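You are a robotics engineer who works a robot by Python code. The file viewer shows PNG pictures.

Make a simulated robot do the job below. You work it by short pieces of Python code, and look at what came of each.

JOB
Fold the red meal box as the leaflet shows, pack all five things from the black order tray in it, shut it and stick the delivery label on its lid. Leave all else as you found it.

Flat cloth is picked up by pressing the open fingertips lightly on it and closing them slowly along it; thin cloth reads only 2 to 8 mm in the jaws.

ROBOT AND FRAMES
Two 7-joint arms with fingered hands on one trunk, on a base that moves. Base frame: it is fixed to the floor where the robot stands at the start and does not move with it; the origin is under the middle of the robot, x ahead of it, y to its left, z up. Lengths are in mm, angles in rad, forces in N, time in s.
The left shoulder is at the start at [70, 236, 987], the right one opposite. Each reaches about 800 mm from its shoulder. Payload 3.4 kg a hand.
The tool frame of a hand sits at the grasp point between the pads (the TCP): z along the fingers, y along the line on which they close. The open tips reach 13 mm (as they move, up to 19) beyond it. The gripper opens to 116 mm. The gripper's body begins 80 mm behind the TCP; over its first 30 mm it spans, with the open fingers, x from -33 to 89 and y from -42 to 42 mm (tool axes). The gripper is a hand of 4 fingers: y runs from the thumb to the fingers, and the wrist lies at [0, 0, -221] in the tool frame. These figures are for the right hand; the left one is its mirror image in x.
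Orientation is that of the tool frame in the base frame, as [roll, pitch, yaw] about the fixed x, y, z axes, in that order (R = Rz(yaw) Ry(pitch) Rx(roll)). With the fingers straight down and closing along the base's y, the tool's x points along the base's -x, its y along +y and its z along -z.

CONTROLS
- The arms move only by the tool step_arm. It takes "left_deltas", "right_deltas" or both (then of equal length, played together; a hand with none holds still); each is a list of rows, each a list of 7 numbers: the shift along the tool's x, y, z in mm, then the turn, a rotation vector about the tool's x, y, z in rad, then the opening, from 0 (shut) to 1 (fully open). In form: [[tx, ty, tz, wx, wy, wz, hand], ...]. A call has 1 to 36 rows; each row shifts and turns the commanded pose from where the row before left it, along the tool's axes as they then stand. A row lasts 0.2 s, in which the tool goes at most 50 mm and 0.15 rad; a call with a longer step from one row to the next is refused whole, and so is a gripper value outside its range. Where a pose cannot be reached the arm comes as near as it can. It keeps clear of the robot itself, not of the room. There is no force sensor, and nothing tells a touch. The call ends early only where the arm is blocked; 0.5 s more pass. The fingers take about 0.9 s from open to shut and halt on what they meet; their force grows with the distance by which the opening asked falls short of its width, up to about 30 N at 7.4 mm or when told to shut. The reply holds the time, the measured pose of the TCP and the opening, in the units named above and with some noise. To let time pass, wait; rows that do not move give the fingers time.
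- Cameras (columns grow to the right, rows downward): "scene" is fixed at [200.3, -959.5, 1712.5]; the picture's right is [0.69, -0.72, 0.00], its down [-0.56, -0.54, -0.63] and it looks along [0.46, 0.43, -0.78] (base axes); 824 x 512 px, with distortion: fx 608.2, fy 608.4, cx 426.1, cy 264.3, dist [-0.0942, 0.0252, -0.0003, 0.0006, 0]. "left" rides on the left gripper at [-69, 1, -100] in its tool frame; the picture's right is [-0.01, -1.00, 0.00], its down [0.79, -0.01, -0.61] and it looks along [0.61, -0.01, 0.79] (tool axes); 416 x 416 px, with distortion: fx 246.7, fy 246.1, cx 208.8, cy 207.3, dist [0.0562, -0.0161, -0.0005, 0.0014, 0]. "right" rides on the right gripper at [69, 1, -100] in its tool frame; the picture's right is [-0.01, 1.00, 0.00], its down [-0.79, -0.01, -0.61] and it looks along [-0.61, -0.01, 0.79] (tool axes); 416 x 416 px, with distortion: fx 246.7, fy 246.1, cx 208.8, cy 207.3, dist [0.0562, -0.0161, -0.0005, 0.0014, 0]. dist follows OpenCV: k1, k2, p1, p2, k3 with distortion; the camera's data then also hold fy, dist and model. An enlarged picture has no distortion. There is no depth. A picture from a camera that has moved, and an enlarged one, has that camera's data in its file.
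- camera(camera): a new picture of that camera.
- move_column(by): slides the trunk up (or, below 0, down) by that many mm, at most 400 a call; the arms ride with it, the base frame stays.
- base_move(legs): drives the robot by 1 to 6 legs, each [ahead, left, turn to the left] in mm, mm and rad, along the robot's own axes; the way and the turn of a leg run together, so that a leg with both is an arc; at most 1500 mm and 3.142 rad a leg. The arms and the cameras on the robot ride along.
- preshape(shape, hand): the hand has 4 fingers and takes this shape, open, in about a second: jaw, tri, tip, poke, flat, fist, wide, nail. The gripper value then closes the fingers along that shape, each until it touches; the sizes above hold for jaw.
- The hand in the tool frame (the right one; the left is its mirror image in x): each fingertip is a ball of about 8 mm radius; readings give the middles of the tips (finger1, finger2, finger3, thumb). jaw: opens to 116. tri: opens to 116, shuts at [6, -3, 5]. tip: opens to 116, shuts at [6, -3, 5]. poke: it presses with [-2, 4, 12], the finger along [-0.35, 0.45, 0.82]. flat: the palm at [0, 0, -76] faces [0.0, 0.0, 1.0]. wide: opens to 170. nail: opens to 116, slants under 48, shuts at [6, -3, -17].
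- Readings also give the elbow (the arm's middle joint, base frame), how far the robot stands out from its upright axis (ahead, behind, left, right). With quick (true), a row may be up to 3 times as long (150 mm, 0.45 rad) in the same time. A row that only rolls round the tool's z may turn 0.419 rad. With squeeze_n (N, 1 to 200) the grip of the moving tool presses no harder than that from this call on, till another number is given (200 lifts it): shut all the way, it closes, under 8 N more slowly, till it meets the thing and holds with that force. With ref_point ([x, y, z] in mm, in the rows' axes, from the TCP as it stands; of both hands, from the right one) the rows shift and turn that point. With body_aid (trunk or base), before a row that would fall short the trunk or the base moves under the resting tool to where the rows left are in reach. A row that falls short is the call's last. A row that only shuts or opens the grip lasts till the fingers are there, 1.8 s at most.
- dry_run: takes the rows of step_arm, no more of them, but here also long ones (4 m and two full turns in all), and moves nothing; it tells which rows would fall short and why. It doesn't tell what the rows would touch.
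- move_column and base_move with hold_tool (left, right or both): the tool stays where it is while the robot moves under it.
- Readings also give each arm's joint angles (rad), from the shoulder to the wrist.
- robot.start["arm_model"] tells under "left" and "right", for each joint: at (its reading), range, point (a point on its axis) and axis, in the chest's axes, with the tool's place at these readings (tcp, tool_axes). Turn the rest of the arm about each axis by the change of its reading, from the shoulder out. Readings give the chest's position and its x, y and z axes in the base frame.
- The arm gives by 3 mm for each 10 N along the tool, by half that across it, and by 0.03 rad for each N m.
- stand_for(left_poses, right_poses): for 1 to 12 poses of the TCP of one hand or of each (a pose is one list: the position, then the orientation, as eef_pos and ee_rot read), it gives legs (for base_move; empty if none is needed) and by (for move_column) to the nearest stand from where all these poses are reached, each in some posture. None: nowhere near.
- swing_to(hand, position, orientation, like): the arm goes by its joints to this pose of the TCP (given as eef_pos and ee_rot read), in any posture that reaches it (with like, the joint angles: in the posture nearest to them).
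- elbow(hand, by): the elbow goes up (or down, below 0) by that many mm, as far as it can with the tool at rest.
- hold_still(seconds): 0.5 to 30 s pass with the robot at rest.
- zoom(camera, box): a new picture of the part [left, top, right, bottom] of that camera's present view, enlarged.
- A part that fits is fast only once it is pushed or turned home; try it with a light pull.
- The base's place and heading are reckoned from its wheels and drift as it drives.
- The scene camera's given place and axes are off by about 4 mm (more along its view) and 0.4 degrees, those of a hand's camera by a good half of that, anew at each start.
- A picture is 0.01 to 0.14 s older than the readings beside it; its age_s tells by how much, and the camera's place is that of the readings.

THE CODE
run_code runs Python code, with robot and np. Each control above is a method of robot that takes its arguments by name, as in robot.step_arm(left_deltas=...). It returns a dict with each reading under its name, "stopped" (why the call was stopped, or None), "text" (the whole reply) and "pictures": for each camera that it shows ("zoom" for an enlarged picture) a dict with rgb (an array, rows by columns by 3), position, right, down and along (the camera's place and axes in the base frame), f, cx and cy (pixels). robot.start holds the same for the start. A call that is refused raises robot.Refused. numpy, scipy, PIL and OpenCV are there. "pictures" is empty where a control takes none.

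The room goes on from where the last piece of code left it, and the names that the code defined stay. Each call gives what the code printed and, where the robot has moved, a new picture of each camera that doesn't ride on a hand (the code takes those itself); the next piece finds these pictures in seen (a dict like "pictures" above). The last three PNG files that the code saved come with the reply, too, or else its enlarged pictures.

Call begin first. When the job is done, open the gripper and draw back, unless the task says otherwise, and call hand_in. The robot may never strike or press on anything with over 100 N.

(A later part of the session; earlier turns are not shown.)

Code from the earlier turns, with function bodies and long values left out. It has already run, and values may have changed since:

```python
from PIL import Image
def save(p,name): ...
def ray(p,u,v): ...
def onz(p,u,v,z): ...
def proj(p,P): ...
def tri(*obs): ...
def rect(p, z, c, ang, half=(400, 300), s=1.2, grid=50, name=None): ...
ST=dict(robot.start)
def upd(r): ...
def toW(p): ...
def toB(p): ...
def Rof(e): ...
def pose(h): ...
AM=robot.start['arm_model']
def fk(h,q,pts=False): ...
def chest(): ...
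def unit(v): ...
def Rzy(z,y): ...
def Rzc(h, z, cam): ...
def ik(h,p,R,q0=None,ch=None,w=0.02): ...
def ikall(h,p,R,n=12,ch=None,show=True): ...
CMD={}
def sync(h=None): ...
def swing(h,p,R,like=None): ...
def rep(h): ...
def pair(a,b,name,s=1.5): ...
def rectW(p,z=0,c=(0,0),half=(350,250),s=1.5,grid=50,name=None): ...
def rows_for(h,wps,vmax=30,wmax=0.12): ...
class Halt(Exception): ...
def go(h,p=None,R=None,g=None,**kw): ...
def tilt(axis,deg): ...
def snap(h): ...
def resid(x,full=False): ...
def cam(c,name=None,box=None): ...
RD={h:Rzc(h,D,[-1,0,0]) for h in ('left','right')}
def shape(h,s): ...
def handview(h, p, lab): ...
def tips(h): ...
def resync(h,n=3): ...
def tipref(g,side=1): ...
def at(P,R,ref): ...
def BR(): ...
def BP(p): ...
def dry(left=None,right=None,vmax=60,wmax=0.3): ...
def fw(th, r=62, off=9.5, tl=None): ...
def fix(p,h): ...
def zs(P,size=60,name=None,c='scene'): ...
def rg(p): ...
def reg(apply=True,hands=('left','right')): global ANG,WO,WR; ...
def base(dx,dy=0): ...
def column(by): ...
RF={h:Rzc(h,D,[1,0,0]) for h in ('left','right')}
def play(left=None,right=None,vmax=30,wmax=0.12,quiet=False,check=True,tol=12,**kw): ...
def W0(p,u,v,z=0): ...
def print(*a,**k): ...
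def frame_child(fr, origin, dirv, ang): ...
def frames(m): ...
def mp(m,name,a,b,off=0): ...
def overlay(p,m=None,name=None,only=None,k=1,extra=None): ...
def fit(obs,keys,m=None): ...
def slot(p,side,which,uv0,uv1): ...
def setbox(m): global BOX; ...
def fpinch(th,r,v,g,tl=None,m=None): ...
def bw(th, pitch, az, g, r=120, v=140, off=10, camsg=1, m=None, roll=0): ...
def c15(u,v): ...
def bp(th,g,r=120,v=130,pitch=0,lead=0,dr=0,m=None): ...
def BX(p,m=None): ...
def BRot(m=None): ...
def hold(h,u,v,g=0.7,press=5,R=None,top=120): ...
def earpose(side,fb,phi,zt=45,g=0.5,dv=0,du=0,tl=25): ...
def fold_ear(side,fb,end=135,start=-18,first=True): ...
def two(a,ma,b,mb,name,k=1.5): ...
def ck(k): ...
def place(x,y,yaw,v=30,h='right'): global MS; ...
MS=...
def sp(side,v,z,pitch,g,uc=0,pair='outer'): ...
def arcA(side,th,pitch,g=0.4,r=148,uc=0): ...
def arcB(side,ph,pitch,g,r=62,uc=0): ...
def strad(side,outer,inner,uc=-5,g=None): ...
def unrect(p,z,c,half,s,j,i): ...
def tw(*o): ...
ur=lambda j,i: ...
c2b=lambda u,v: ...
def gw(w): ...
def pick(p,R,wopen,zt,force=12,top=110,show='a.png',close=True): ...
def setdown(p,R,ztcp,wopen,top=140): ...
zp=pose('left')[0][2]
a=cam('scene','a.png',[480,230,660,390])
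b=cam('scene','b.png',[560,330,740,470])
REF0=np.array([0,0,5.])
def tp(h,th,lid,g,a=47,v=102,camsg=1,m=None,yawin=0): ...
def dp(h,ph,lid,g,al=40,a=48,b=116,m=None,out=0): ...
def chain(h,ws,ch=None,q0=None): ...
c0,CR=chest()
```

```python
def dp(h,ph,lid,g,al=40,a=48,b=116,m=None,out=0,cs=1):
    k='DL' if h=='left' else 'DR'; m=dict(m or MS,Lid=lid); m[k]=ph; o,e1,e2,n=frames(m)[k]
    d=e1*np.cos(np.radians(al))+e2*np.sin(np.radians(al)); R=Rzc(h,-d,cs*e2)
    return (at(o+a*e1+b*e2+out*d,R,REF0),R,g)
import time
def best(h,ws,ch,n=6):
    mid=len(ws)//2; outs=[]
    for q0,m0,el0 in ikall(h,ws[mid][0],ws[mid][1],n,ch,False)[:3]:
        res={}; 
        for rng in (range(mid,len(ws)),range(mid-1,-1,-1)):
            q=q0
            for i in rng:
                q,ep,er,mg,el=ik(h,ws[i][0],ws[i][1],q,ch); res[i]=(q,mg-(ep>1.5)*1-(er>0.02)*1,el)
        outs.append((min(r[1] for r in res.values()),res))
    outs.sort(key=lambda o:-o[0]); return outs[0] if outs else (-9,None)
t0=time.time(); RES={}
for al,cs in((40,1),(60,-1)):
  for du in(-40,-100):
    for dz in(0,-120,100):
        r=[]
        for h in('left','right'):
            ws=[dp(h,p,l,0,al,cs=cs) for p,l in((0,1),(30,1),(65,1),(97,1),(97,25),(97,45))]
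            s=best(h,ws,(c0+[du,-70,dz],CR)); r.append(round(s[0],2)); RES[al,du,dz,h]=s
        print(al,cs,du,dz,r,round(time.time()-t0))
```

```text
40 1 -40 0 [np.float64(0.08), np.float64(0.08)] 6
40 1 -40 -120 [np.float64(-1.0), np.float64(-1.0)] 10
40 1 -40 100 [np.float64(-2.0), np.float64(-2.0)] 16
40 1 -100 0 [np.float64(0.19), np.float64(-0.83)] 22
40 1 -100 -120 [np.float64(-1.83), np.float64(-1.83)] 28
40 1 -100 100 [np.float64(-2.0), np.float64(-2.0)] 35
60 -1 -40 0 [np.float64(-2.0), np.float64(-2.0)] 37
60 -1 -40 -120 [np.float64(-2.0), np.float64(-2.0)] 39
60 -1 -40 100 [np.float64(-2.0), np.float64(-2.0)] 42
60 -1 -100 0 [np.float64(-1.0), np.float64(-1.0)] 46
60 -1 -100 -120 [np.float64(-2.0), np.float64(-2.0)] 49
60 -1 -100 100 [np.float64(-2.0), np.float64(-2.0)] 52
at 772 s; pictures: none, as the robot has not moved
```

```python
for key in [(40,-40,0,'left'),(40,-100,0,'left'),(40,-100,0,'right'),(60,-100,0,'left'),(60,-100,0,'right'),(40,-100,-120,'left')]:
    print(key)
    for i in sorted(RES[key][1]):
        q,m,el=RES[key][1][i]; print('  ',i,np.round(q,2).tolist(),round(m,2),np.round(el))
print(ST['trunk travel'] if 'trunk travel' in ST else [k for k in ST])
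```

```text
(40, -40, 0, 'left')
   0 [1.29, 0.72, -0.99, 1.1, 2.04, -1.54, 0.39] 0.46 [-282.  491.  280.]
   1 [1.0, 1.02, -0.78, 1.78, 1.71, -1.13, 1.13] 0.73 [-352.  551.  256.]
   2 [0.88, 0.94, -0.73, 2.21, 0.93, -1.29, 2.18] 0.31 [-348.  538.  230.]
   3 [0.53, -0.03, -0.47, 2.15, -0.27, -1.93, 2.02] 0.08 [-340.  307.  104.]
   4 [-0.03, 0.08, -0.62, 2.42, -0.7, -1.3, 2.17] 0.1 [-485.  335.   51.]
   5 [-0.36, 0.19, -0.63, 2.29, -1.35, -0.77, 2.8] 0.2 [-575.  365.   63.]
(40, -100, 0, 'left')
   0 [1.51, 0.29, -0.84, 0.25, 1.74, -1.73, 0.05] 0.22 [-291.  386.  329.]
   1 [1.13, 0.83, -0.85, 1.47, 1.7, -1.18, 1.01] 0.82 [-370.  516.  258.]
   2 [0.95, 0.79, -0.74, 1.95, 0.91, -1.27, 2.03] 0.56 [-379.  510.  223.]
   3 [0.72, 0.09, -0.51, 1.91, -0.07, -1.82, 2.16] 0.19 [-362.  339.  136.]
   4 [0.16, 0.08, -0.55, 2.22, -0.57, -1.28, 2.2] 0.29 [-492.  337.   59.]
   5 [-0.21, 0.06, -0.52, 2.13, -1.21, -0.67, 2.69] 0.32 [-593.  333.   53.]
(40, -100, 0, 'right')
   0 [1.54, 0.27, -0.91, 0.21, 1.8, -1.72, 0.02] -0.83 [-296. -197.  334.]
   1 [1.15, 0.81, -0.86, 1.43, 1.71, -1.2, 0.98] 0.81 [-373. -327.  258.]
   2 [0.96, 0.79, -0.75, 1.93, 0.93, -1.26, 2.0] 0.58 [-385. -323.  223.]
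   3 [0.73, 0.11, -0.52, 1.91, -0.03, -1.81, 2.17] 0.2 [-364. -161.  139.]
   4 [0.17, 0.09, -0.54, 2.22, -0.54, -1.27, 2.18] 0.29 [-496. -152.   60.]
   5 [-0.22, 0.05, -0.5, 2.14, -1.18, -0.64, 2.65] 0.35 [-599. -142.   53.]
(60, -100, 0, 'left')
   0 [1.74, -0.08, 1.87, 0.33, 1.76, 1.77, -0.14] 0.23 [-288.  334.  364.]
   1 [1.27, -0.4, 0.76, 1.19, 2.71, 2.01, 0.27] -1.0 [-307.  239.  268.]
   2 [0.89, -0.4, 0.21, 1.64, 2.86, 2.01, 1.05] -1.0 [-347.  227.  187.]
   3 [0.84, -0.36, -0.1, 1.61, 2.74, 2.01, 1.74] 0.0 [-352.  230.  177.]
   4 [0.33, -0.18, -0.38, 2.15, 2.72, 1.66, 1.89] 0.14 [-449.  269.   82.]
   5 [-0.05, 0.05, -0.52, 2.28, 2.51, 1.11, 2.2] 0.24 [-550.  329.   51.]
(60, -100, 0, 'right')
   0 [1.7, -0.03, 1.63, 0.21, 2.01, 1.78, -0.09] -0.82 [-293. -166.  358.]
   1 [1.28, -0.4, 0.77, 1.17, 2.7, 2.01, 0.26] -1.0 [-309.  -56.  271.]
   2 [0.9, -0.4, 0.22, 1.62, 2.86, 2.01, 1.03] -1.0 [-347.  -43.  190.]
   3 [0.85, -0.36, -0.1, 1.6, 2.75, 2.0, 1.73] 0.01 [-354.  -46.  178.]
   4 [0.34, -0.18, -0.37, 2.14, 2.74, 1.65, 1.87] 0.12 [-451.  -83.   82.]
   5 [-0.05, 0.06, -0.51, 2.28, 2.54, 1.1, 2.18] 0.24 [-553. -143.   51.]
(40, -100, -120, 'left')
   0 [1.75, 0.28, -0.99, 0.2, 1.89, -1.81, 0.19] -1.83 [-298.  380.  270.]
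   1 [1.5, 0.8, -0.99, 1.34, 1.83, -1.33, 1.09] 0.68 [-351.  508.  207.]
   2 [1.64, 0.89, -1.19, 1.83, 1.31, -1.24, 2.11] 0.69 [-367.  524.  229.]
   3 [1.73, 0.57, -1.3, 1.79, 0.96, -1.66, 2.79] 0.21 [-319.  453.  251.]
   4 [0.73, 0.27, -0.67, 2.26, -0.21, -1.75, 2.33] 0.25 [-365.  385.   20.]
   5 [0.08, 0.1, -0.6, 2.35, -0.84, -1.05, 2.29] 0.16 [-514.  340.  -65.]
['stopped', 'text', 'time_s', 'left_eef_pos', 'left_ee_rot', 'left_width', 'left_shape', 'left_fingertips', 'left_joint angles', 'left_elbow', 'right_eef_pos', 'right_ee_rot', 'right_width', 'right_shape', 'right_fingertips', 'right_joint angles', 'right_elbow', 'trunk travel left (down, up)', 'robot x, y, heading', 'stands out', 'chest position', 'chest axes', 'pictures', 'arm_model', 'taken', '2.59 times; it has an f, cx and cy of its own', "left joints allow a turn about the tool's z of", "right joints allow a turn about the tool's z of", '2.50 times; it has an f, cx and cy of its own', '2.62 times; it has an f, cx and cy of its own', '5.80 times; it has an f, cx and cy of its own', '2.99 times; it has an f, cx and cy of its own', '4.14 times; it has an f, cx and cy of its own', '2.26 times; it has an f, cx and cy of its own', '5.81 times; it has an f, cx and cy of its own', '2.98 times; it has an f, cx and cy of its own', '5.82 times; it has an f, cx and cy of its own', '5.83 times; it has an f, cx and cy of its own', '5.94 times; it has an f, cx and cy of its own', '1.90 times; it has an f, cx and cy of its own', '4.13 times; it has an f, cx and cy of its own', 'right hand out of reach, approached as far as the arm can', 'left hand out of reach, approached as far as the arm can', '1.75 times; it has an f, cx and cy of its own', '4.19 times; it has an f, cx and cy of its own', '4.12 times; it has an f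, cx and cy of its own', '1.89 times; it has an f, cx and cy of its own', '3.12 times; it has an f, cx and cy of its own', '1.63 times; it has an f, cx and cy of its own', '1.43 times; it has an f, cx and cy of its own', '1.62 times; it has an f, cx and cy of its own', '1.42 times; it has an f, cx and cy of its own', '2.06 times; it has an f, cx and cy of its own', '2.24 times; it has an f, cx and cy of its own', '4.16 times; it has an f, cx and cy of its own', '2.49 times; it has an f, cx and cy of its own', '2.48 times; it has an f, cx and cy of its own', '2.34 times; it has an f, cx and cy of its own', '5.95 times; it has an f, cx and cy of its own', '5.96 times; it has an f, cx and cy of its own', '4.02 times; it has an f, cx and cy of its own', '1.61 times; it has an f, cx and cy of its own', '4.97 times; it has an f, cx and cy of its own', '2.03 times; it has an f, cx and cy of its own', '3.14 times; it has an f, cx and cy of its own', '3.48 times; it has an f, cx and cy of its own', '2.44 times; it has an f, cx and cy of its own']
at 772 s; pictures: none, as the robot has not moved
```

```python
w=tp('left',0,1,0.45,v=165)
play(left=[((-120,60,200),RD['left'],0.45),((-130,260,290),None),((-100,290,300),w[1]),w],quiet=True,squeeze_n=200)
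resync('left',2); rep('left')
a=cam('left'); overlay(a,MS,'a.png',k=2)
z=zs(BX([90,0,200]),130); overlay(z,MS,'b.png')
```

```text
left p [  8.9 262.2 296.6] err [ 0.1 -0.  -0.1] rot [-0.  -0.1 -0. ] w 51.8 q [1.78, 0.91, -1.95, 1.42, 0.26, 1.09, 2.95]
at 781 s; pictures: scene, a.png, b.png
```

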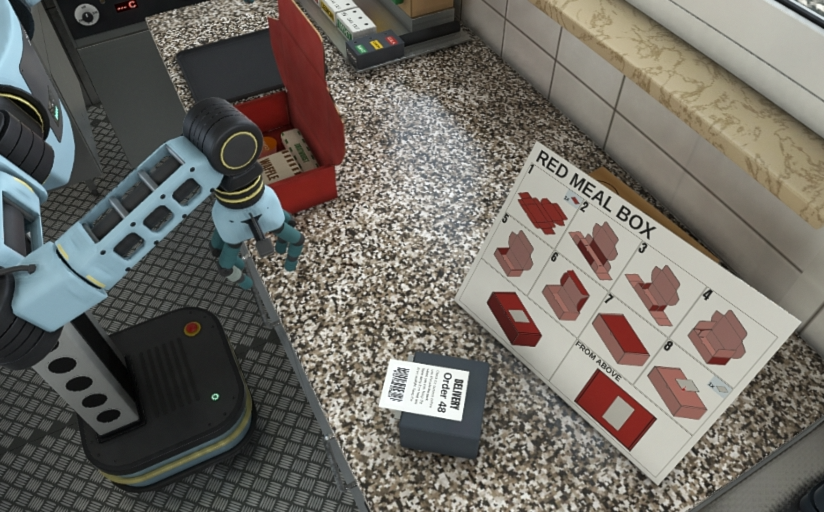

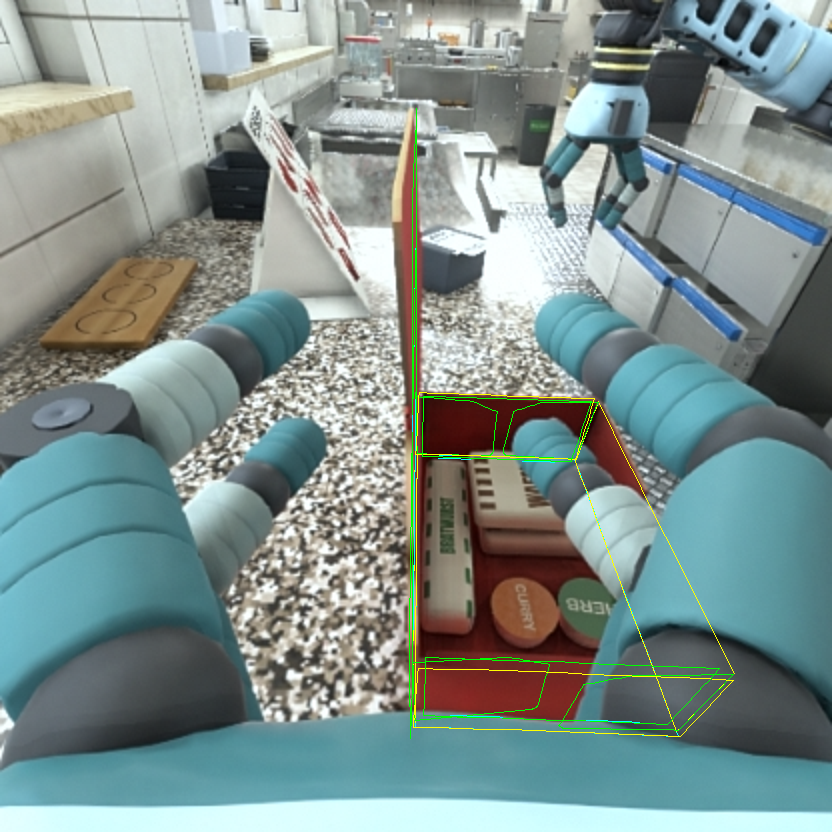

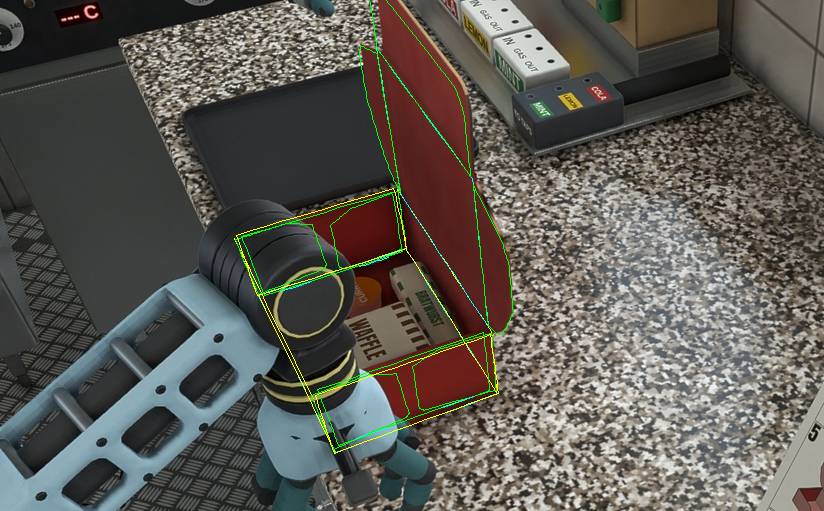

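```python
play(left=[tp('left',0,0.3,0.45,v=165),tp('left',0,0.3,0.45)],vmax=15,quiet=True)
play(left=[(None,None,0.0)],squeeze_n=25); a=cam('left')
play(left=[tp('left',t,l,0) for t,l in((8,4),(16,8),(25,12),(35,16),(45,18))],vmax=14,wmax=0.07)
b=cam('left'); two(a,MS,b,dict(MS,T=45,Lid=18),'a.png')
z=zs(BX([60,0,170]),130); overlay(z,dict(MS,T=45,Lid=18),'b.png')
```

```text
left p [ 10.4 196.1 297.7] err [-1.2 -0.9 -0.9] rot [-0.   0.  -0.1] w 0.0 q [1.75, 0.78, -1.91, 1.45, 0.3, 0.95, 2.95]
left p [-82.8 195.9 271.6] err [ 0.2 -1.1  2. ] rot [-0.3  0.7  0.1] w 0.0 q [1.51, 1.08, -1.67, 1.91, 0.08, 0.73, 1.9]
at 790 s; pictures: scene, a.png, b.png
```

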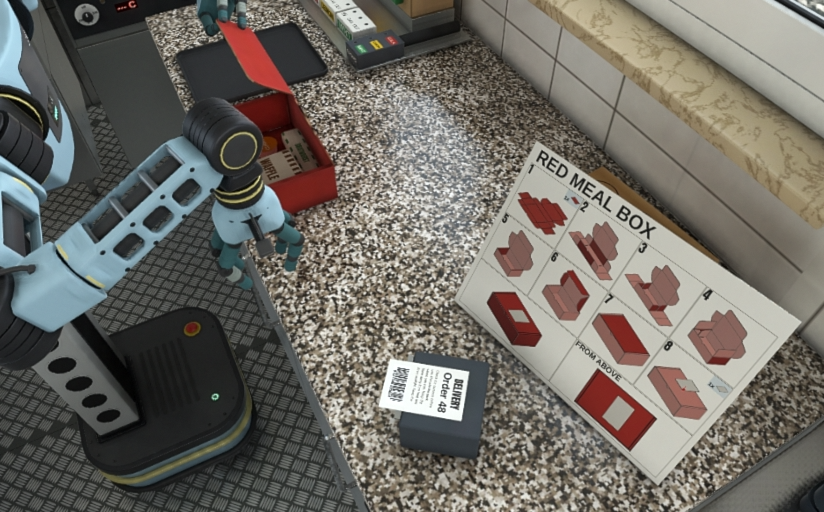

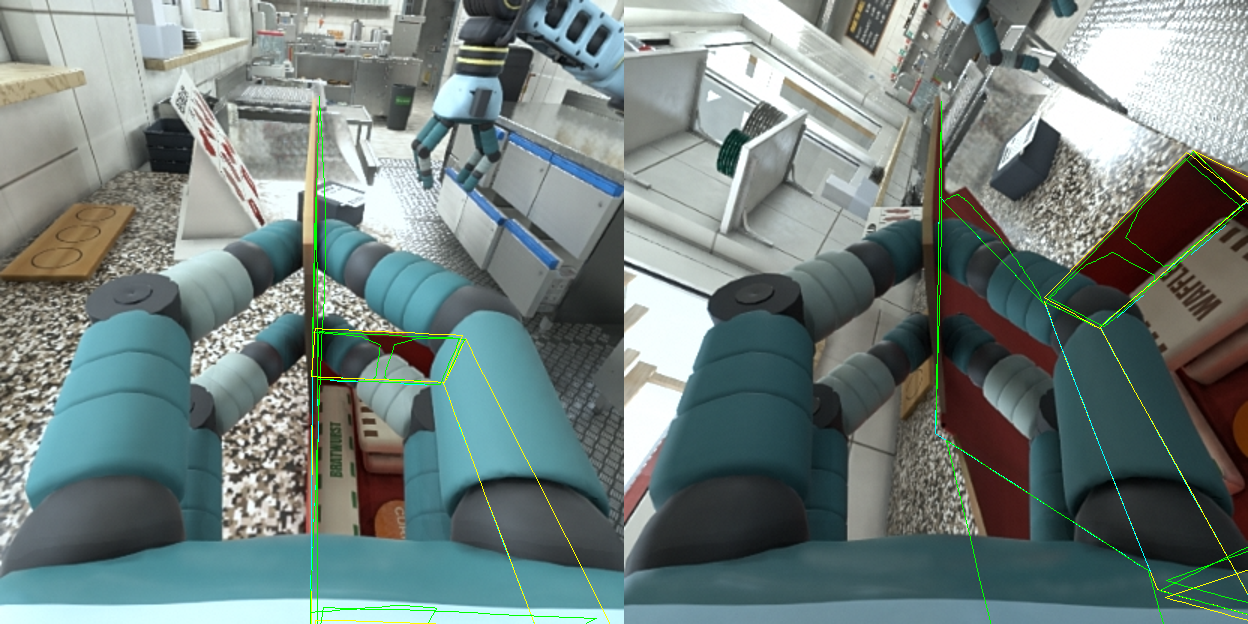

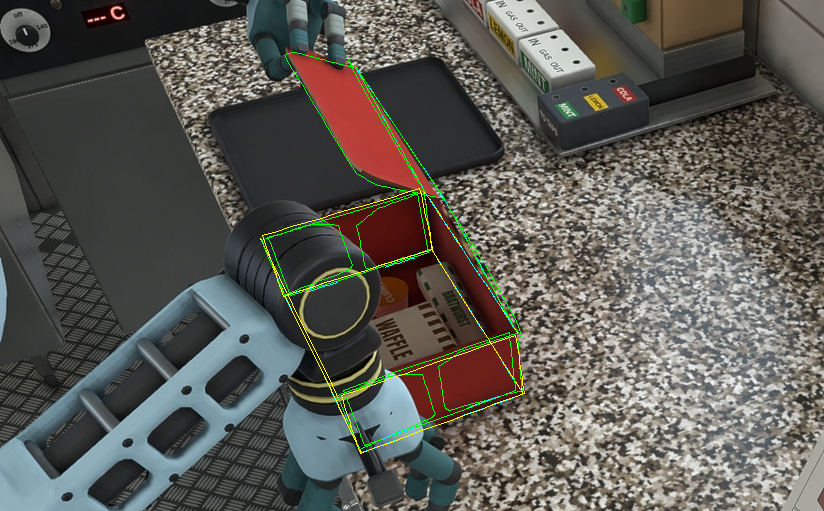

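```python
play(left=[tp('left',t,l,0) for t,l in((55,18),(65,18),(75,18),(85,18),(94,18),(102,18))],vmax=14,wmax=0.07)
b=cam('left'); mb=dict(MS,T=102,Lid=18)
play(left=[tp('left',t,l,0) for t,l in((92,14),(82,10),(74,6),(67,3))],vmax=14,wmax=0.07,quiet=True)
play(left=[(None,None,0.4,4)],squeeze_n=200); c=cam('left')
mc=dict(MS,T=67,Lid=3)
two(b,mb,c,mc,'a.png')
z=zs(BX([60,0,170]),130); overlay(z,mc,'b.png')
```

```text
left p [-87.6 197.7 227.1] err [-3.5  0.7  2.3] rot [-0.3  0.  -0.5] w 0.0 q [1.23, 1.05, -1.47, 1.87, -0.06, 0.75, 0.88]
left p [-40.3 198.3 269.8] err [ 1.4  1.3 -0.5] rot [0.  0.1 0.1] w 46.1 q [1.48, 0.97, -1.63, 1.72, 0.05, 0.81, 1.8]
at 799 s; pictures: scene, a.png, b.png
```

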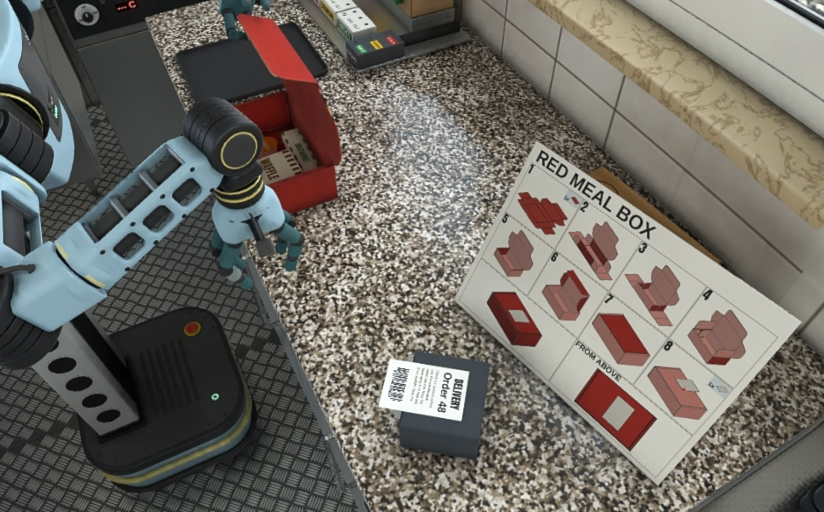

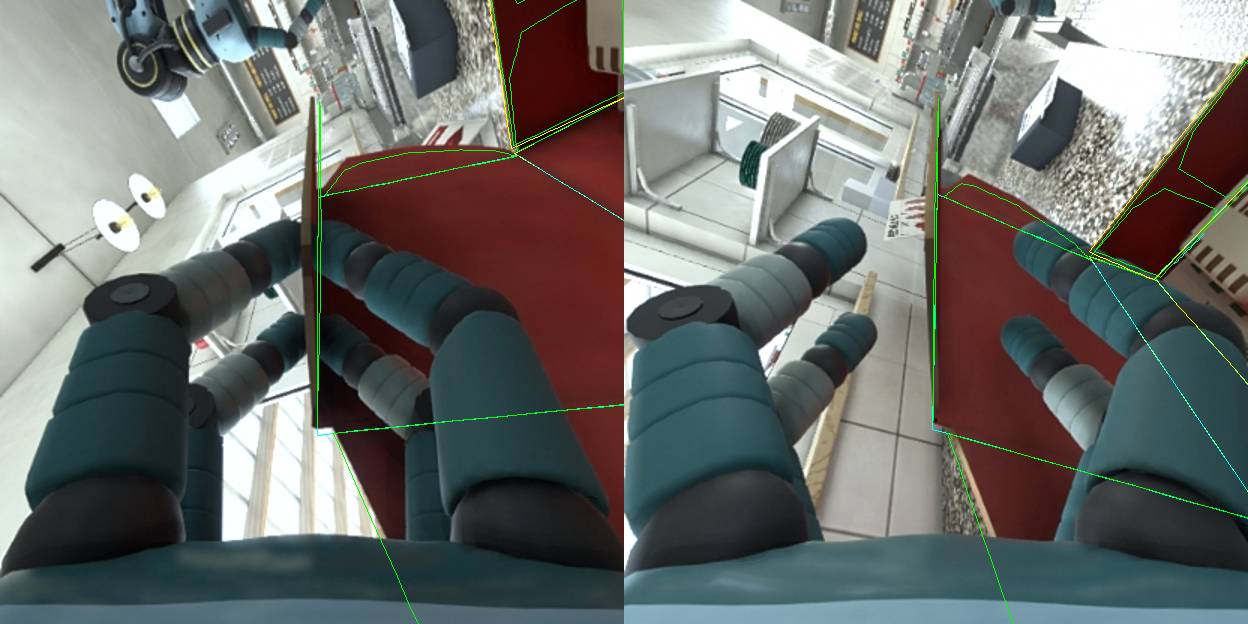

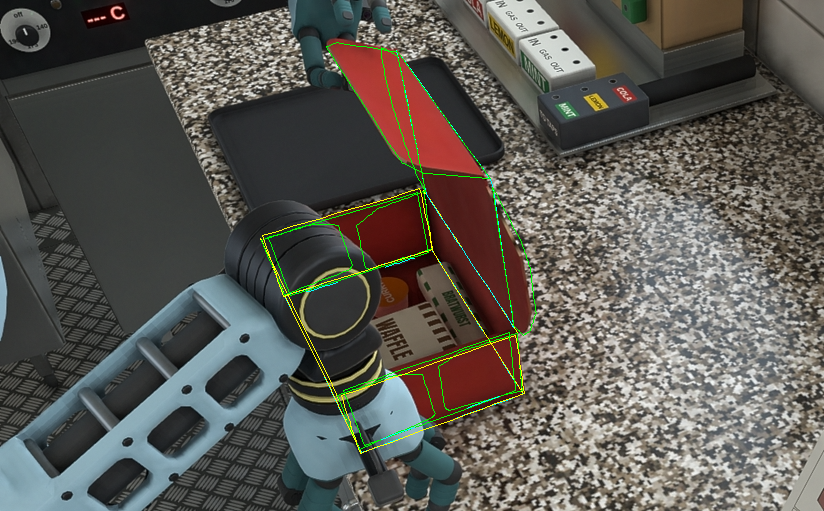

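```python
MS.update(T=66,Lid=3)
play(left=[tp('left',67,3,0.4,v=200)],vmax=15,quiet=True)
play(left=[((-60,340,260),Rzc('left',[0.3,-0.6,-0.75],[0,0,1]),0.4)],quiet=True)
base(-55,-72); reg()
rep('left');rep('right')
a=cam('left');b=cam('right');two(a,MS,b,MS,'a.png')
print(chest())
```

```text
Traceback (most recent call last):
  File "code132", line 3, in <module>
    play(left=[((-60,340,260),Rzc('left',[0.3,-0.6,-0.75],[0,0,1]),0.4)],quiet=True)
    ~~~~^^^^^^^^^^^^^^^^^^^^^^^^^^^^^^^^^^^^^^^^^^^^^^^^^^^^^^^^^^^^^^^^^^^^^^^^^^^^
  File "code37", line 13, in play
    if 'short' in t: raise Halt('dry (chunk %d): '%i+t[:600])
                     ^^^^^^^^^^^^^^^^^^^^^^^^^^^^^^^^^^^^^^^^
Halt: dry (chunk 0): left hand would fall short: row 9, 10, 11, 12, 13, 14 (row 9: joint 3, 7 at its end (1 is at the shoulder); short by 5.0 mm and 0.122 rad; another posture of the arm reaches the last pose; with body_aid the robot looks for a place from which the rows are in reach)
left fingertips at the last pose, as now bent (base frame): [[777.0, 115.0, 1147.0], [773.0, 142.0, 1121.0], [712.0, 133.0, 1122.0], [716.0, 106.0, 1147.0]]
at 801 s; pictures: scene
```

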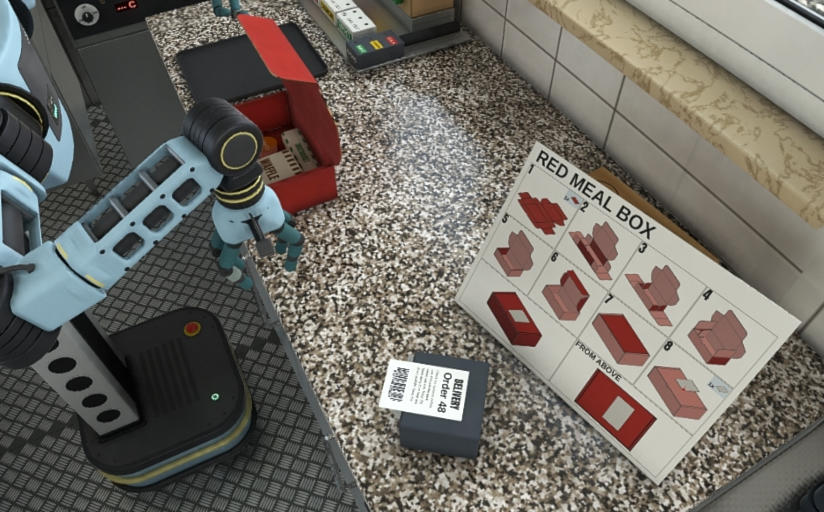

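```python
play(left=[((-150,430,290),)],quiet=True)
base(-55,-72)
Rl=Rzc('left',[0.5,-0.5,-0.7],[0,0,1]); Rr=Rzc('right',[0.5,0.5,-0.7],[0,0,1])
print(CMD['left'][0],CMD['right'][0])
ikall('left',(-200,400,280),Rl); ikall('right',(-200,-220,280),Rr);
```

```text
chest [-586.8   94.9  325.9] [168.0, 51.4, -0.316]
[-205.   360.5  288.5] [-257.3 -368.1  191.4]
left [-0.37, 1.16, 1.0, 2.28, -1.27, 1.5, -1.8] margin 0.23 elbow [-529.5  592.4  238.8]
left [1.55, 1.94, -1.15, 2.28, -0.99, 1.14, -1.98] margin 0.23 elbow [-587.2  597.1  338.3]
left [-0.34, 1.15, 0.98, 2.28, 1.86, -1.52, 1.34] margin 0.23 elbow [-527.5  591.6  236.1]
left [2.8, -0.36, 2.16, 2.28, -1.88, -1.48, -0.68] margin 0.04 elbow [-414.3  257.6  570.1]
left [2.8, -0.36, 2.16, 2.28, 1.26, 1.49, 2.46] margin 0.04 elbow [-413.1  256.8  569.3]
right [1.68, 1.9, -1.27, 2.24, 2.12, -1.18, 1.15] margin 0.27 elbow [-586.1 -407.4  328.5]
right [1.53, 1.92, -1.14, 2.24, -0.98, 1.14, -2.03] margin 0.27 elbow [-591.4 -405.7  341.6]
right [-0.32, 1.17, 0.95, 2.24, 1.87, -1.51, 1.3] margin 0.27 elbow [-535.1 -401.4  241.3]
right [-0.35, 1.18, 0.97, 2.24, -1.26, 1.49, -1.85] margin 0.27 elbow [-537.3 -402.1  244. ]
right [2.77, -0.33, 2.16, 2.24, -1.88, -1.5, -0.7] margin 0.07 elbow [-409.1  -75.3  569. ]
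right [2.77, -0.33, 2.16, 2.24, 1.26, 1.5, 2.44] margin 0.07 elbow [-408.2  -74.6  568.4]
at 806 s; pictures: scene
```

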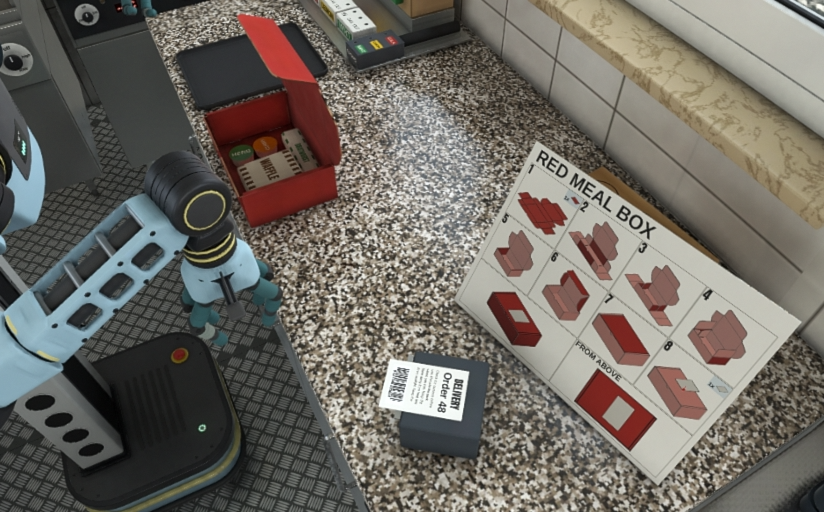

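```python
seq=((5,3),(25,3),(45,4),(65,8),(85,12),(97,15),(97,25),(97,35),(97,45))
for al in (40,32):
    ws=[((-200,-260,280),Rr),((-60,-200,270),dp('right',5,3,0,al)[1]),dp('right',5,3,0.4,al,out=50)]+[dp('right',p,l,0.4,al) for p,l in seq]
    dry(right=ws,vmax=400,wmax=0.5)
```

```text
right 17 right hand would fall short: row 17 (row 17: joint 3, 5 at its end (1 is at the shoulder); short by 13.0 mm and 0.087 rad; another posture of the arm reaches the last pose; with body_aid the robot looks for a place from which the rows are in reach)
right fingertips at the last pose, as now bent (base frame): [[573.0, -239.0, 1032.0], [575.0, -237.0, 995.0], [598.0, -180.0, 1000.0], [597.0, -182.0, 1038.0]]
right 17 right hand would fall short: row 16, 17 (row 16: joint 3, 5 at its end (1 is at the shoulder); short by 3.0 mm and 0.017 rad; another posture of the arm reaches the last pose; with body_aid the robot looks for a place from which the rows are in reach)
right fingertips at the last pose, as now bent (base frame): [[570.0, -238.0, 1032.0], [578.0, -238.0, 995.0], [600.0, -180.0, 1000.0], [594.0, -181.0, 1037.0]]
at 806 s; pictures: scene
```

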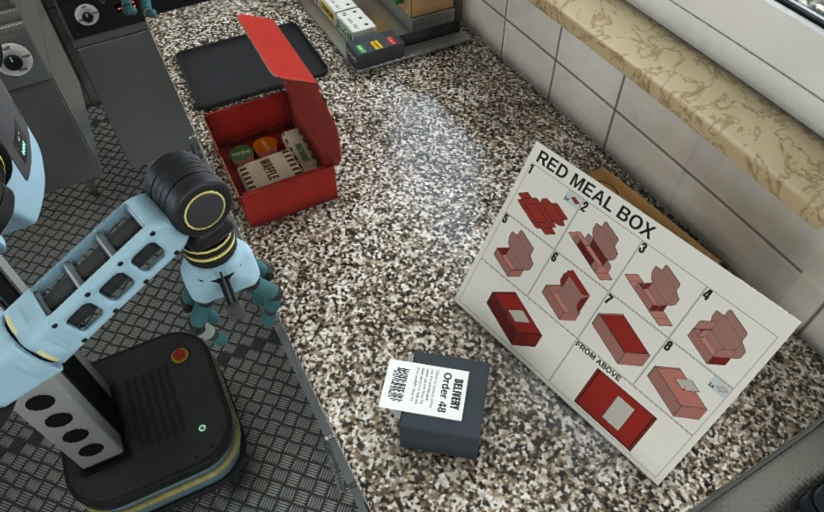

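```python
swing('left',(-200,430,290),Rl,like=[1.5,1.8,-1.1,2.2,2.1,-1.15,1.15])
for al in (40,45):
    ws=[((-60,380,270),dp('left',5,3,0,al)[1]),dp('left',5,3,0.4,al,out=50)]+[dp('left',p,l,0.4,al) for p,l in seq]
    dry(left=ws,vmax=400,wmax=0.3)
```

```text
left p [-201.5  430.5  289.9] err [-1.5  0.5 -0.1] rot [-0.1  0.1  0.1] w 46.8 q [1.53, 1.97, -1.13, 2.19, 2.21, -1.19, 1.05]
left 17 every row is in reach
left fingertips at the last pose, as now bent (base frame): [[662.0, 49.0, 1032.0], [663.0, 45.0, 994.0], [649.0, -16.0, 1000.0], [649.0, -12.0, 1036.0]]
left 17 every row is in reach
left fingertips at the last pose, as now bent (base frame): [[663.0, 48.0, 1032.0], [662.0, 45.0, 994.0], [647.0, -16.0, 1000.0], [650.0, -12.0, 1036.0]]
at 809 s; pictures: scene
```

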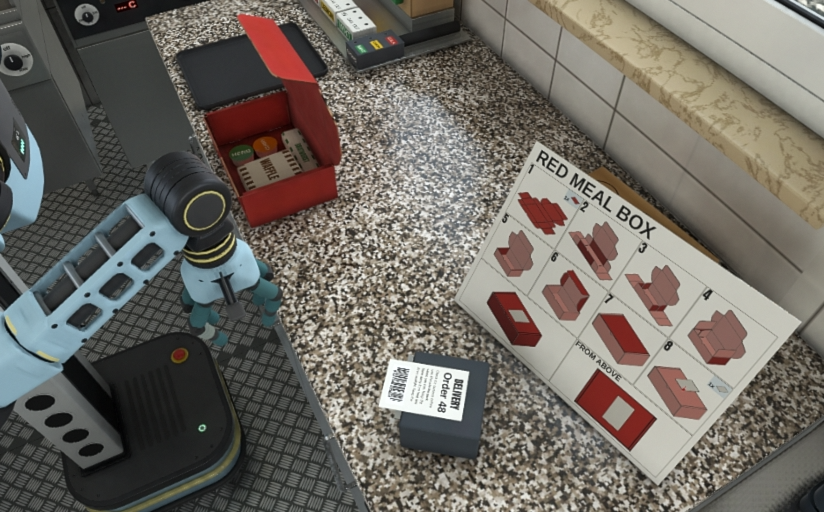

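```python
play(right=[((-240,-340,280),None,0.4)],quiet=True)
swing('right',(-220,-290,300),Rr,like=[1.5,1.9,-1.1,2.2,2.15,-1.15,1.1])
play(left=[((-70,400,270),dp('left',5,3,0)[1],0.4)],right=[((-70,-220,270),dp('right',5,3,0)[1],0.4)],quiet=True)
resync('left',2);resync('right',1)
reg()
a=cam('left');b=cam('right');two(a,MS,b,MS,'a.png')
rep('left');rep('right')
```

```text
right p [-220.  -290.2  300.8] err [ 0.  -0.2  0.8] rot [ 0.1  0.1 -0.2] w 46.6 q [1.54, 2.03, -1.18, 2.1, 2.27, -1.25, 0.87]
reg n 797 V range -376.0 328.0 shift [ 0.1  1.  -1.3] res 1.01
left p [-70.8 398.8 270.7] err [ 0.  0. -0.] rot [ 0.  -0.   0.1] w 46.8 q [1.56, 1.19, -1.33, 1.3, 2.36, -1.57, 0.3]
right p [ -68.  -222.5  266.3] err [0. 0. 0.] rot [ 0.  0. -0.] w 46.6 q [1.45, 1.13, -1.17, 1.23, 2.28, -1.62, 0.29]
at 821 s; pictures: scene, a.png
```

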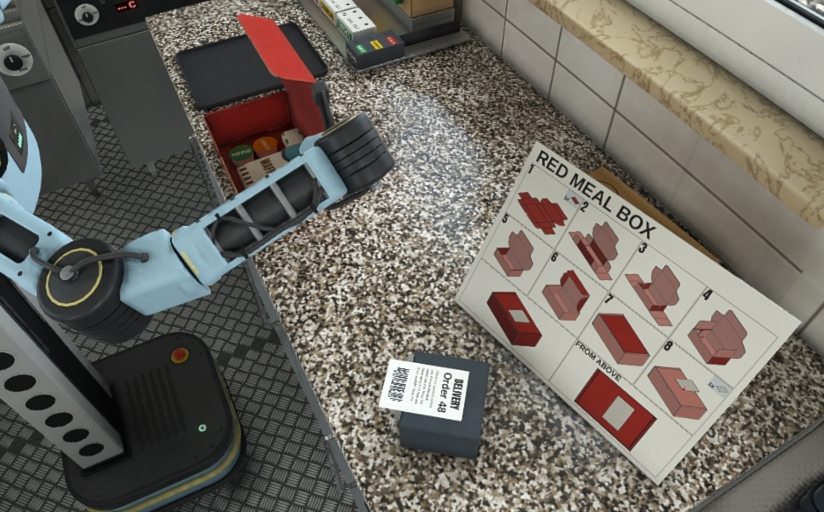

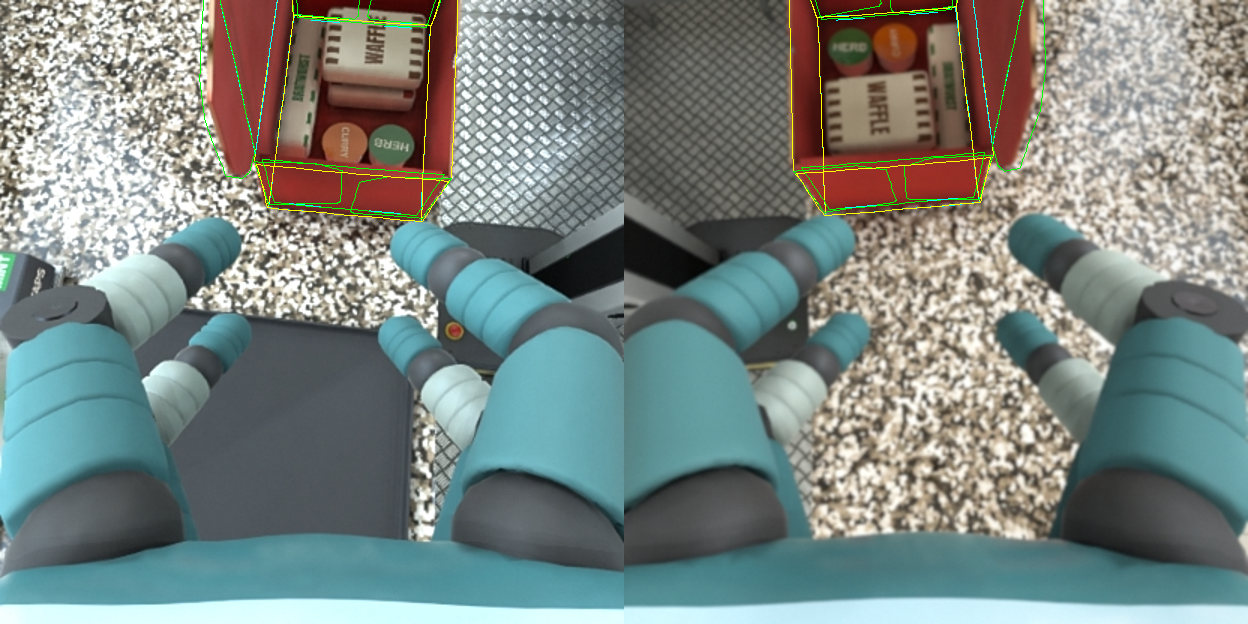

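```python
MS.update(DL=4,DR=6)
play(left=[dp('left',4,3,0.4,out=55)],right=[dp('right',6,3,0.4,out=55)],vmax=20)
resync('left',2);resync('right',2)
a=cam('left');b=cam('right');two(a,MS,b,MS,'a.png')
za=cam('left',None,[130,20,290,260]); zb=cam('right',None,[130,20,290,260])
Image.fromarray(np.hstack([np.array(overlay(za,MS)),np.array(overlay(zb,MS))])).save('b.png'); print(za['rgb'].shape)
```

```text
left p [ -3.9 310.8 236.4] err [ 1.2  3.  -1.1] rot [ 0.1  0.2 -0.1] w 46.8 q [1.53, 0.87, -1.33, 1.1, 2.28, -1.46, 0.32]
right p [ -10.1 -125.8  241. ] err [-1.7  1.7  3.5] rot [-0.1  0.3  0.2] w 46.6 q [1.45, 0.86, -1.18, 1.15, 2.18, -1.47, 0.4]
(416, 416, 3)
at 826 s; pictures: scene, a.png, b.png
```

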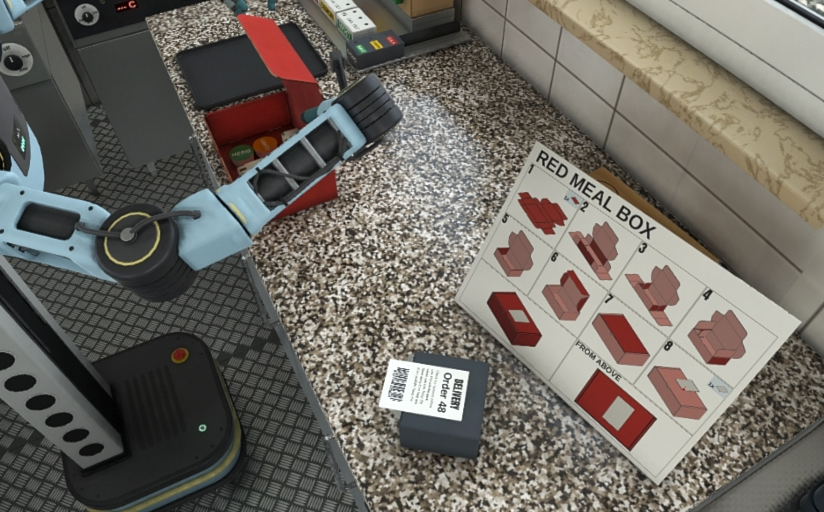

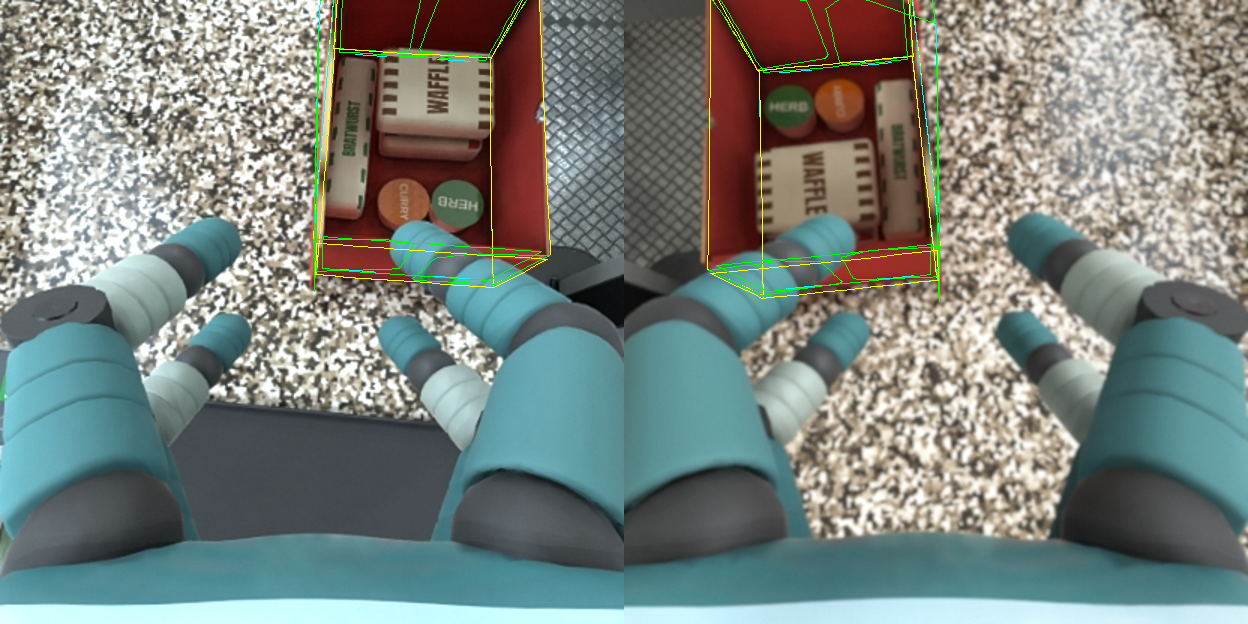

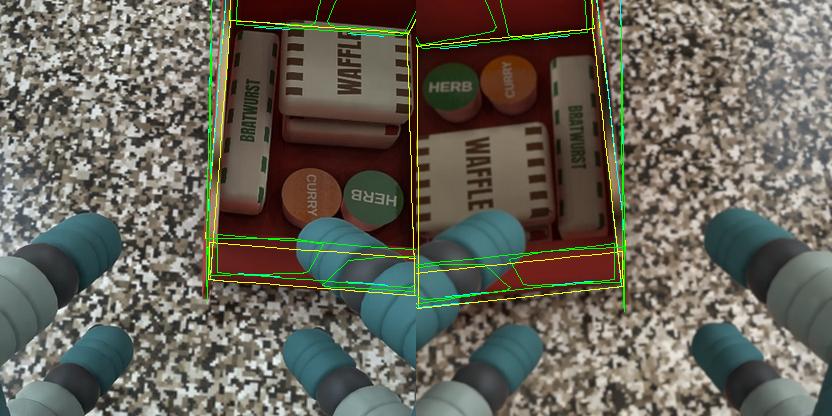

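```python
def both(seq,g=0,n=3,**kw):
    return play(left=[dp('left',p,l,g)+(n,) for p,l in seq],right=[dp('right',p,l,g)+(n,) for p,l in seq],**kw)
MS.update(DL=3,DR=6)
play(left=[dp('left',3,3,0.4,out=55),dp('left',3,3,0.3)],right=[dp('right',6,3,0.4,out=55),dp('right',6,3,0.3)],vmax=12)
resync('left',2);resync('right',2)
play(left=[dp('left',3,3,0.3)],right=[dp('right',6,3,0.3)],vmax=12)
for h in('left','right'): dry(**{h:[dp(h,p,l,0) for p,l in seq]},vmax=400,wmax=0.3)
play(left=[(None,None,0.0)],right=[(None,None,0.0)],squeeze_n=25)
a=cam('left');b=cam('right');two(a,MS,b,MS,'a.png')
both([(15,3),(25,3),(35,3),(45,4)])
m=dict(MS,DL=45,DR=45,Lid=4)
a=cam('left');b=cam('right');two(a,m,b,m,'b.png')
```

```text
left p [ -1.8 262.8 202.2] err [-0.6 -3.   0.1] rot [-0.  -0.1 -0.1] w 34.6 q [1.45, 0.82, -1.33, 1.18, 2.25, -1.34, 0.34]
right p [ -6.1 -85.7 202.8] err [-2.1 -0.2  0.7] rot [ 0.1  0.1 -0.4] w 34.1 q [1.37, 0.83, -1.21, 1.22, 2.16, -1.33, 0.42]
left p [ -2.  266.1 201.5] err [-0.8  0.3 -0.6] rot [-0.  -0.1 -0.1] w 34.6 q [1.45, 0.82, -1.33, 1.17, 2.25, -1.35, 0.33]
right p [ -1.7 -84.4 201.3] err [ 2.3  1.2 -0.8] rot [ 0.1 -0.3  0.1] w 34.5 q [1.37, 0.82, -1.21, 1.2, 2.15, -1.34, 0.4]
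left 13 every row is in reach
left fingertips at the last pose, as now bent (base frame): [[660.0, 44.0, 1032.0], [661.0, 40.0, 994.0], [651.0, -8.0, 999.0], [650.0, -6.0, 1036.0]]
right 13 every row is in reach
right fingertips at the last pose, as now bent (base frame): [[577.0, -232.0, 1032.0], [578.0, -229.0, 994.0], [598.0, -183.0, 998.0], [596.0, -186.0, 1036.0]]
left p [ -1.8 265.7 201.1] err [-0.6 -0.  -1. ] rot [ 0.  -0.1 -0.1] w 0.3 q [1.45, 0.82, -1.33, 1.17, 2.25, -1.35, 0.33]
right p [ -3.2 -83.2 200.4] err [ 0.7  2.4 -1.7] rot [-0.1 -0.2  0.2] w 2.1 q [1.37, 0.82, -1.21, 1.21, 2.15, -1.34, 0.4]
left p [-38.5 251.9 199.9] err [-1.2  1.3 -1.5] rot [-0.1  0.3 -0.1] w 0.3 q [1.63, 1.22, -1.61, 2.02, 1.55, -0.7, 1.62]
right p [-35.8 -71.3 201.8] err [ 1.4 -0.6  0.4] rot [0.1 0.1 0.3] w 2.1 q [1.42, 1.18, -1.37, 1.99, 1.52, -0.76, 1.58]
at 835 s; pictures: scene, a.png, b.png
```

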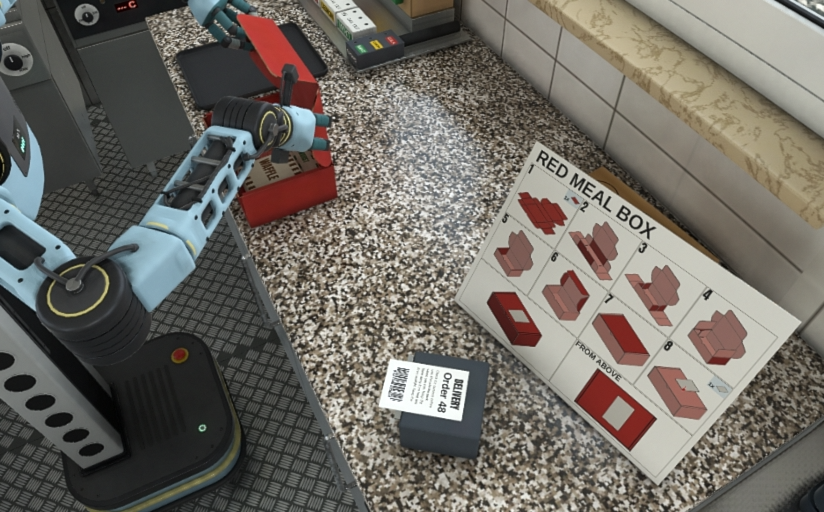

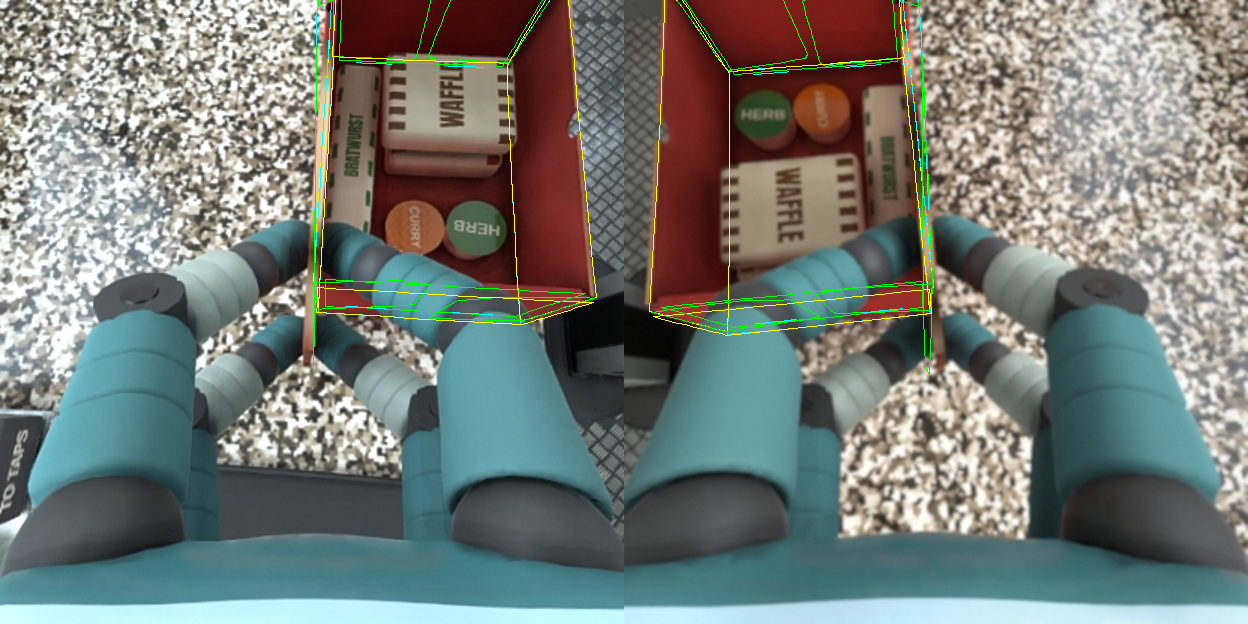

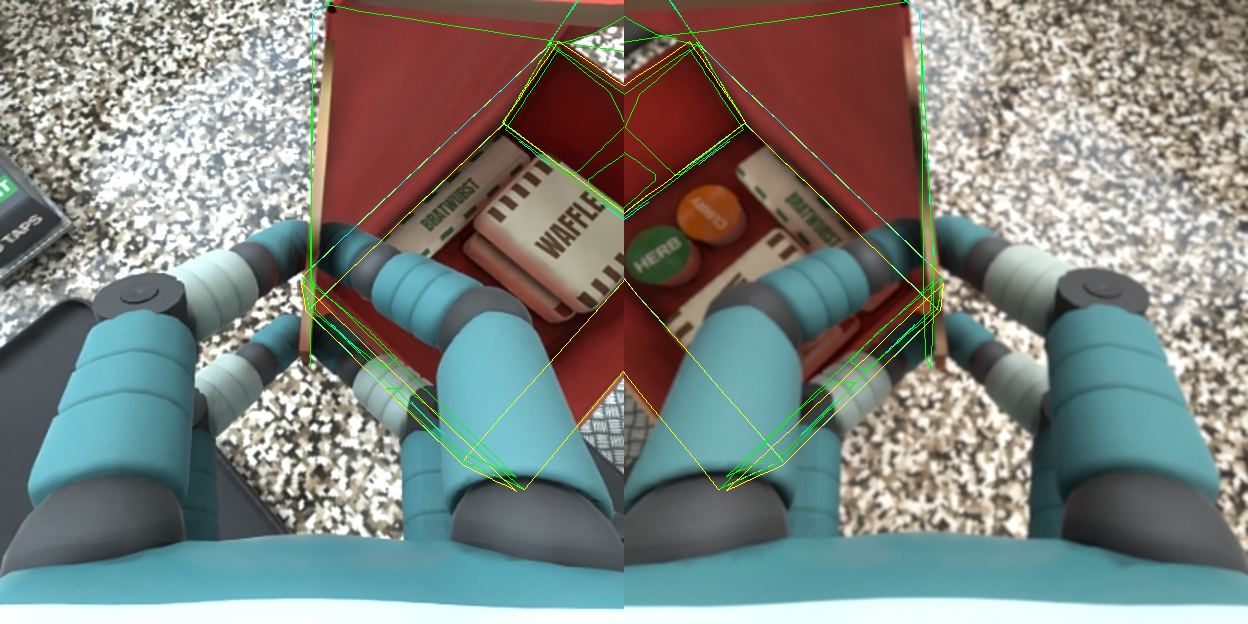

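```python
both([(55,5),(65,6),(75,8),(85,10),(91,11),(97,12)])
m=dict(MS,DL=97,DR=97,Lid=12)
a=cam('left');b=cam('right');two(a,m,b,m,'a.png'); pair(a,b,'c.png')
z=zs(BX([20,0,130]),110); overlay(z,m,'b.png')
```

```text
left p [-68.5 207.8 193.1] err [-0.6  0.1  0.5] rot [-0.5  0.2  0.2] w 0.0 q [1.17, 0.71, -1.28, 2.28, 0.3, -1.73, 3.02]
right p [-67.  -26.8 191.8] err [ 1.   0.9 -0.8] rot [ 0.2 -0.2 -0.1] w 1.8 q [1.17, 0.7, -1.28, 2.27, 0.3, -1.7, 3.0]
at 839 s; pictures: scene, a.png, c.png, b.png
```

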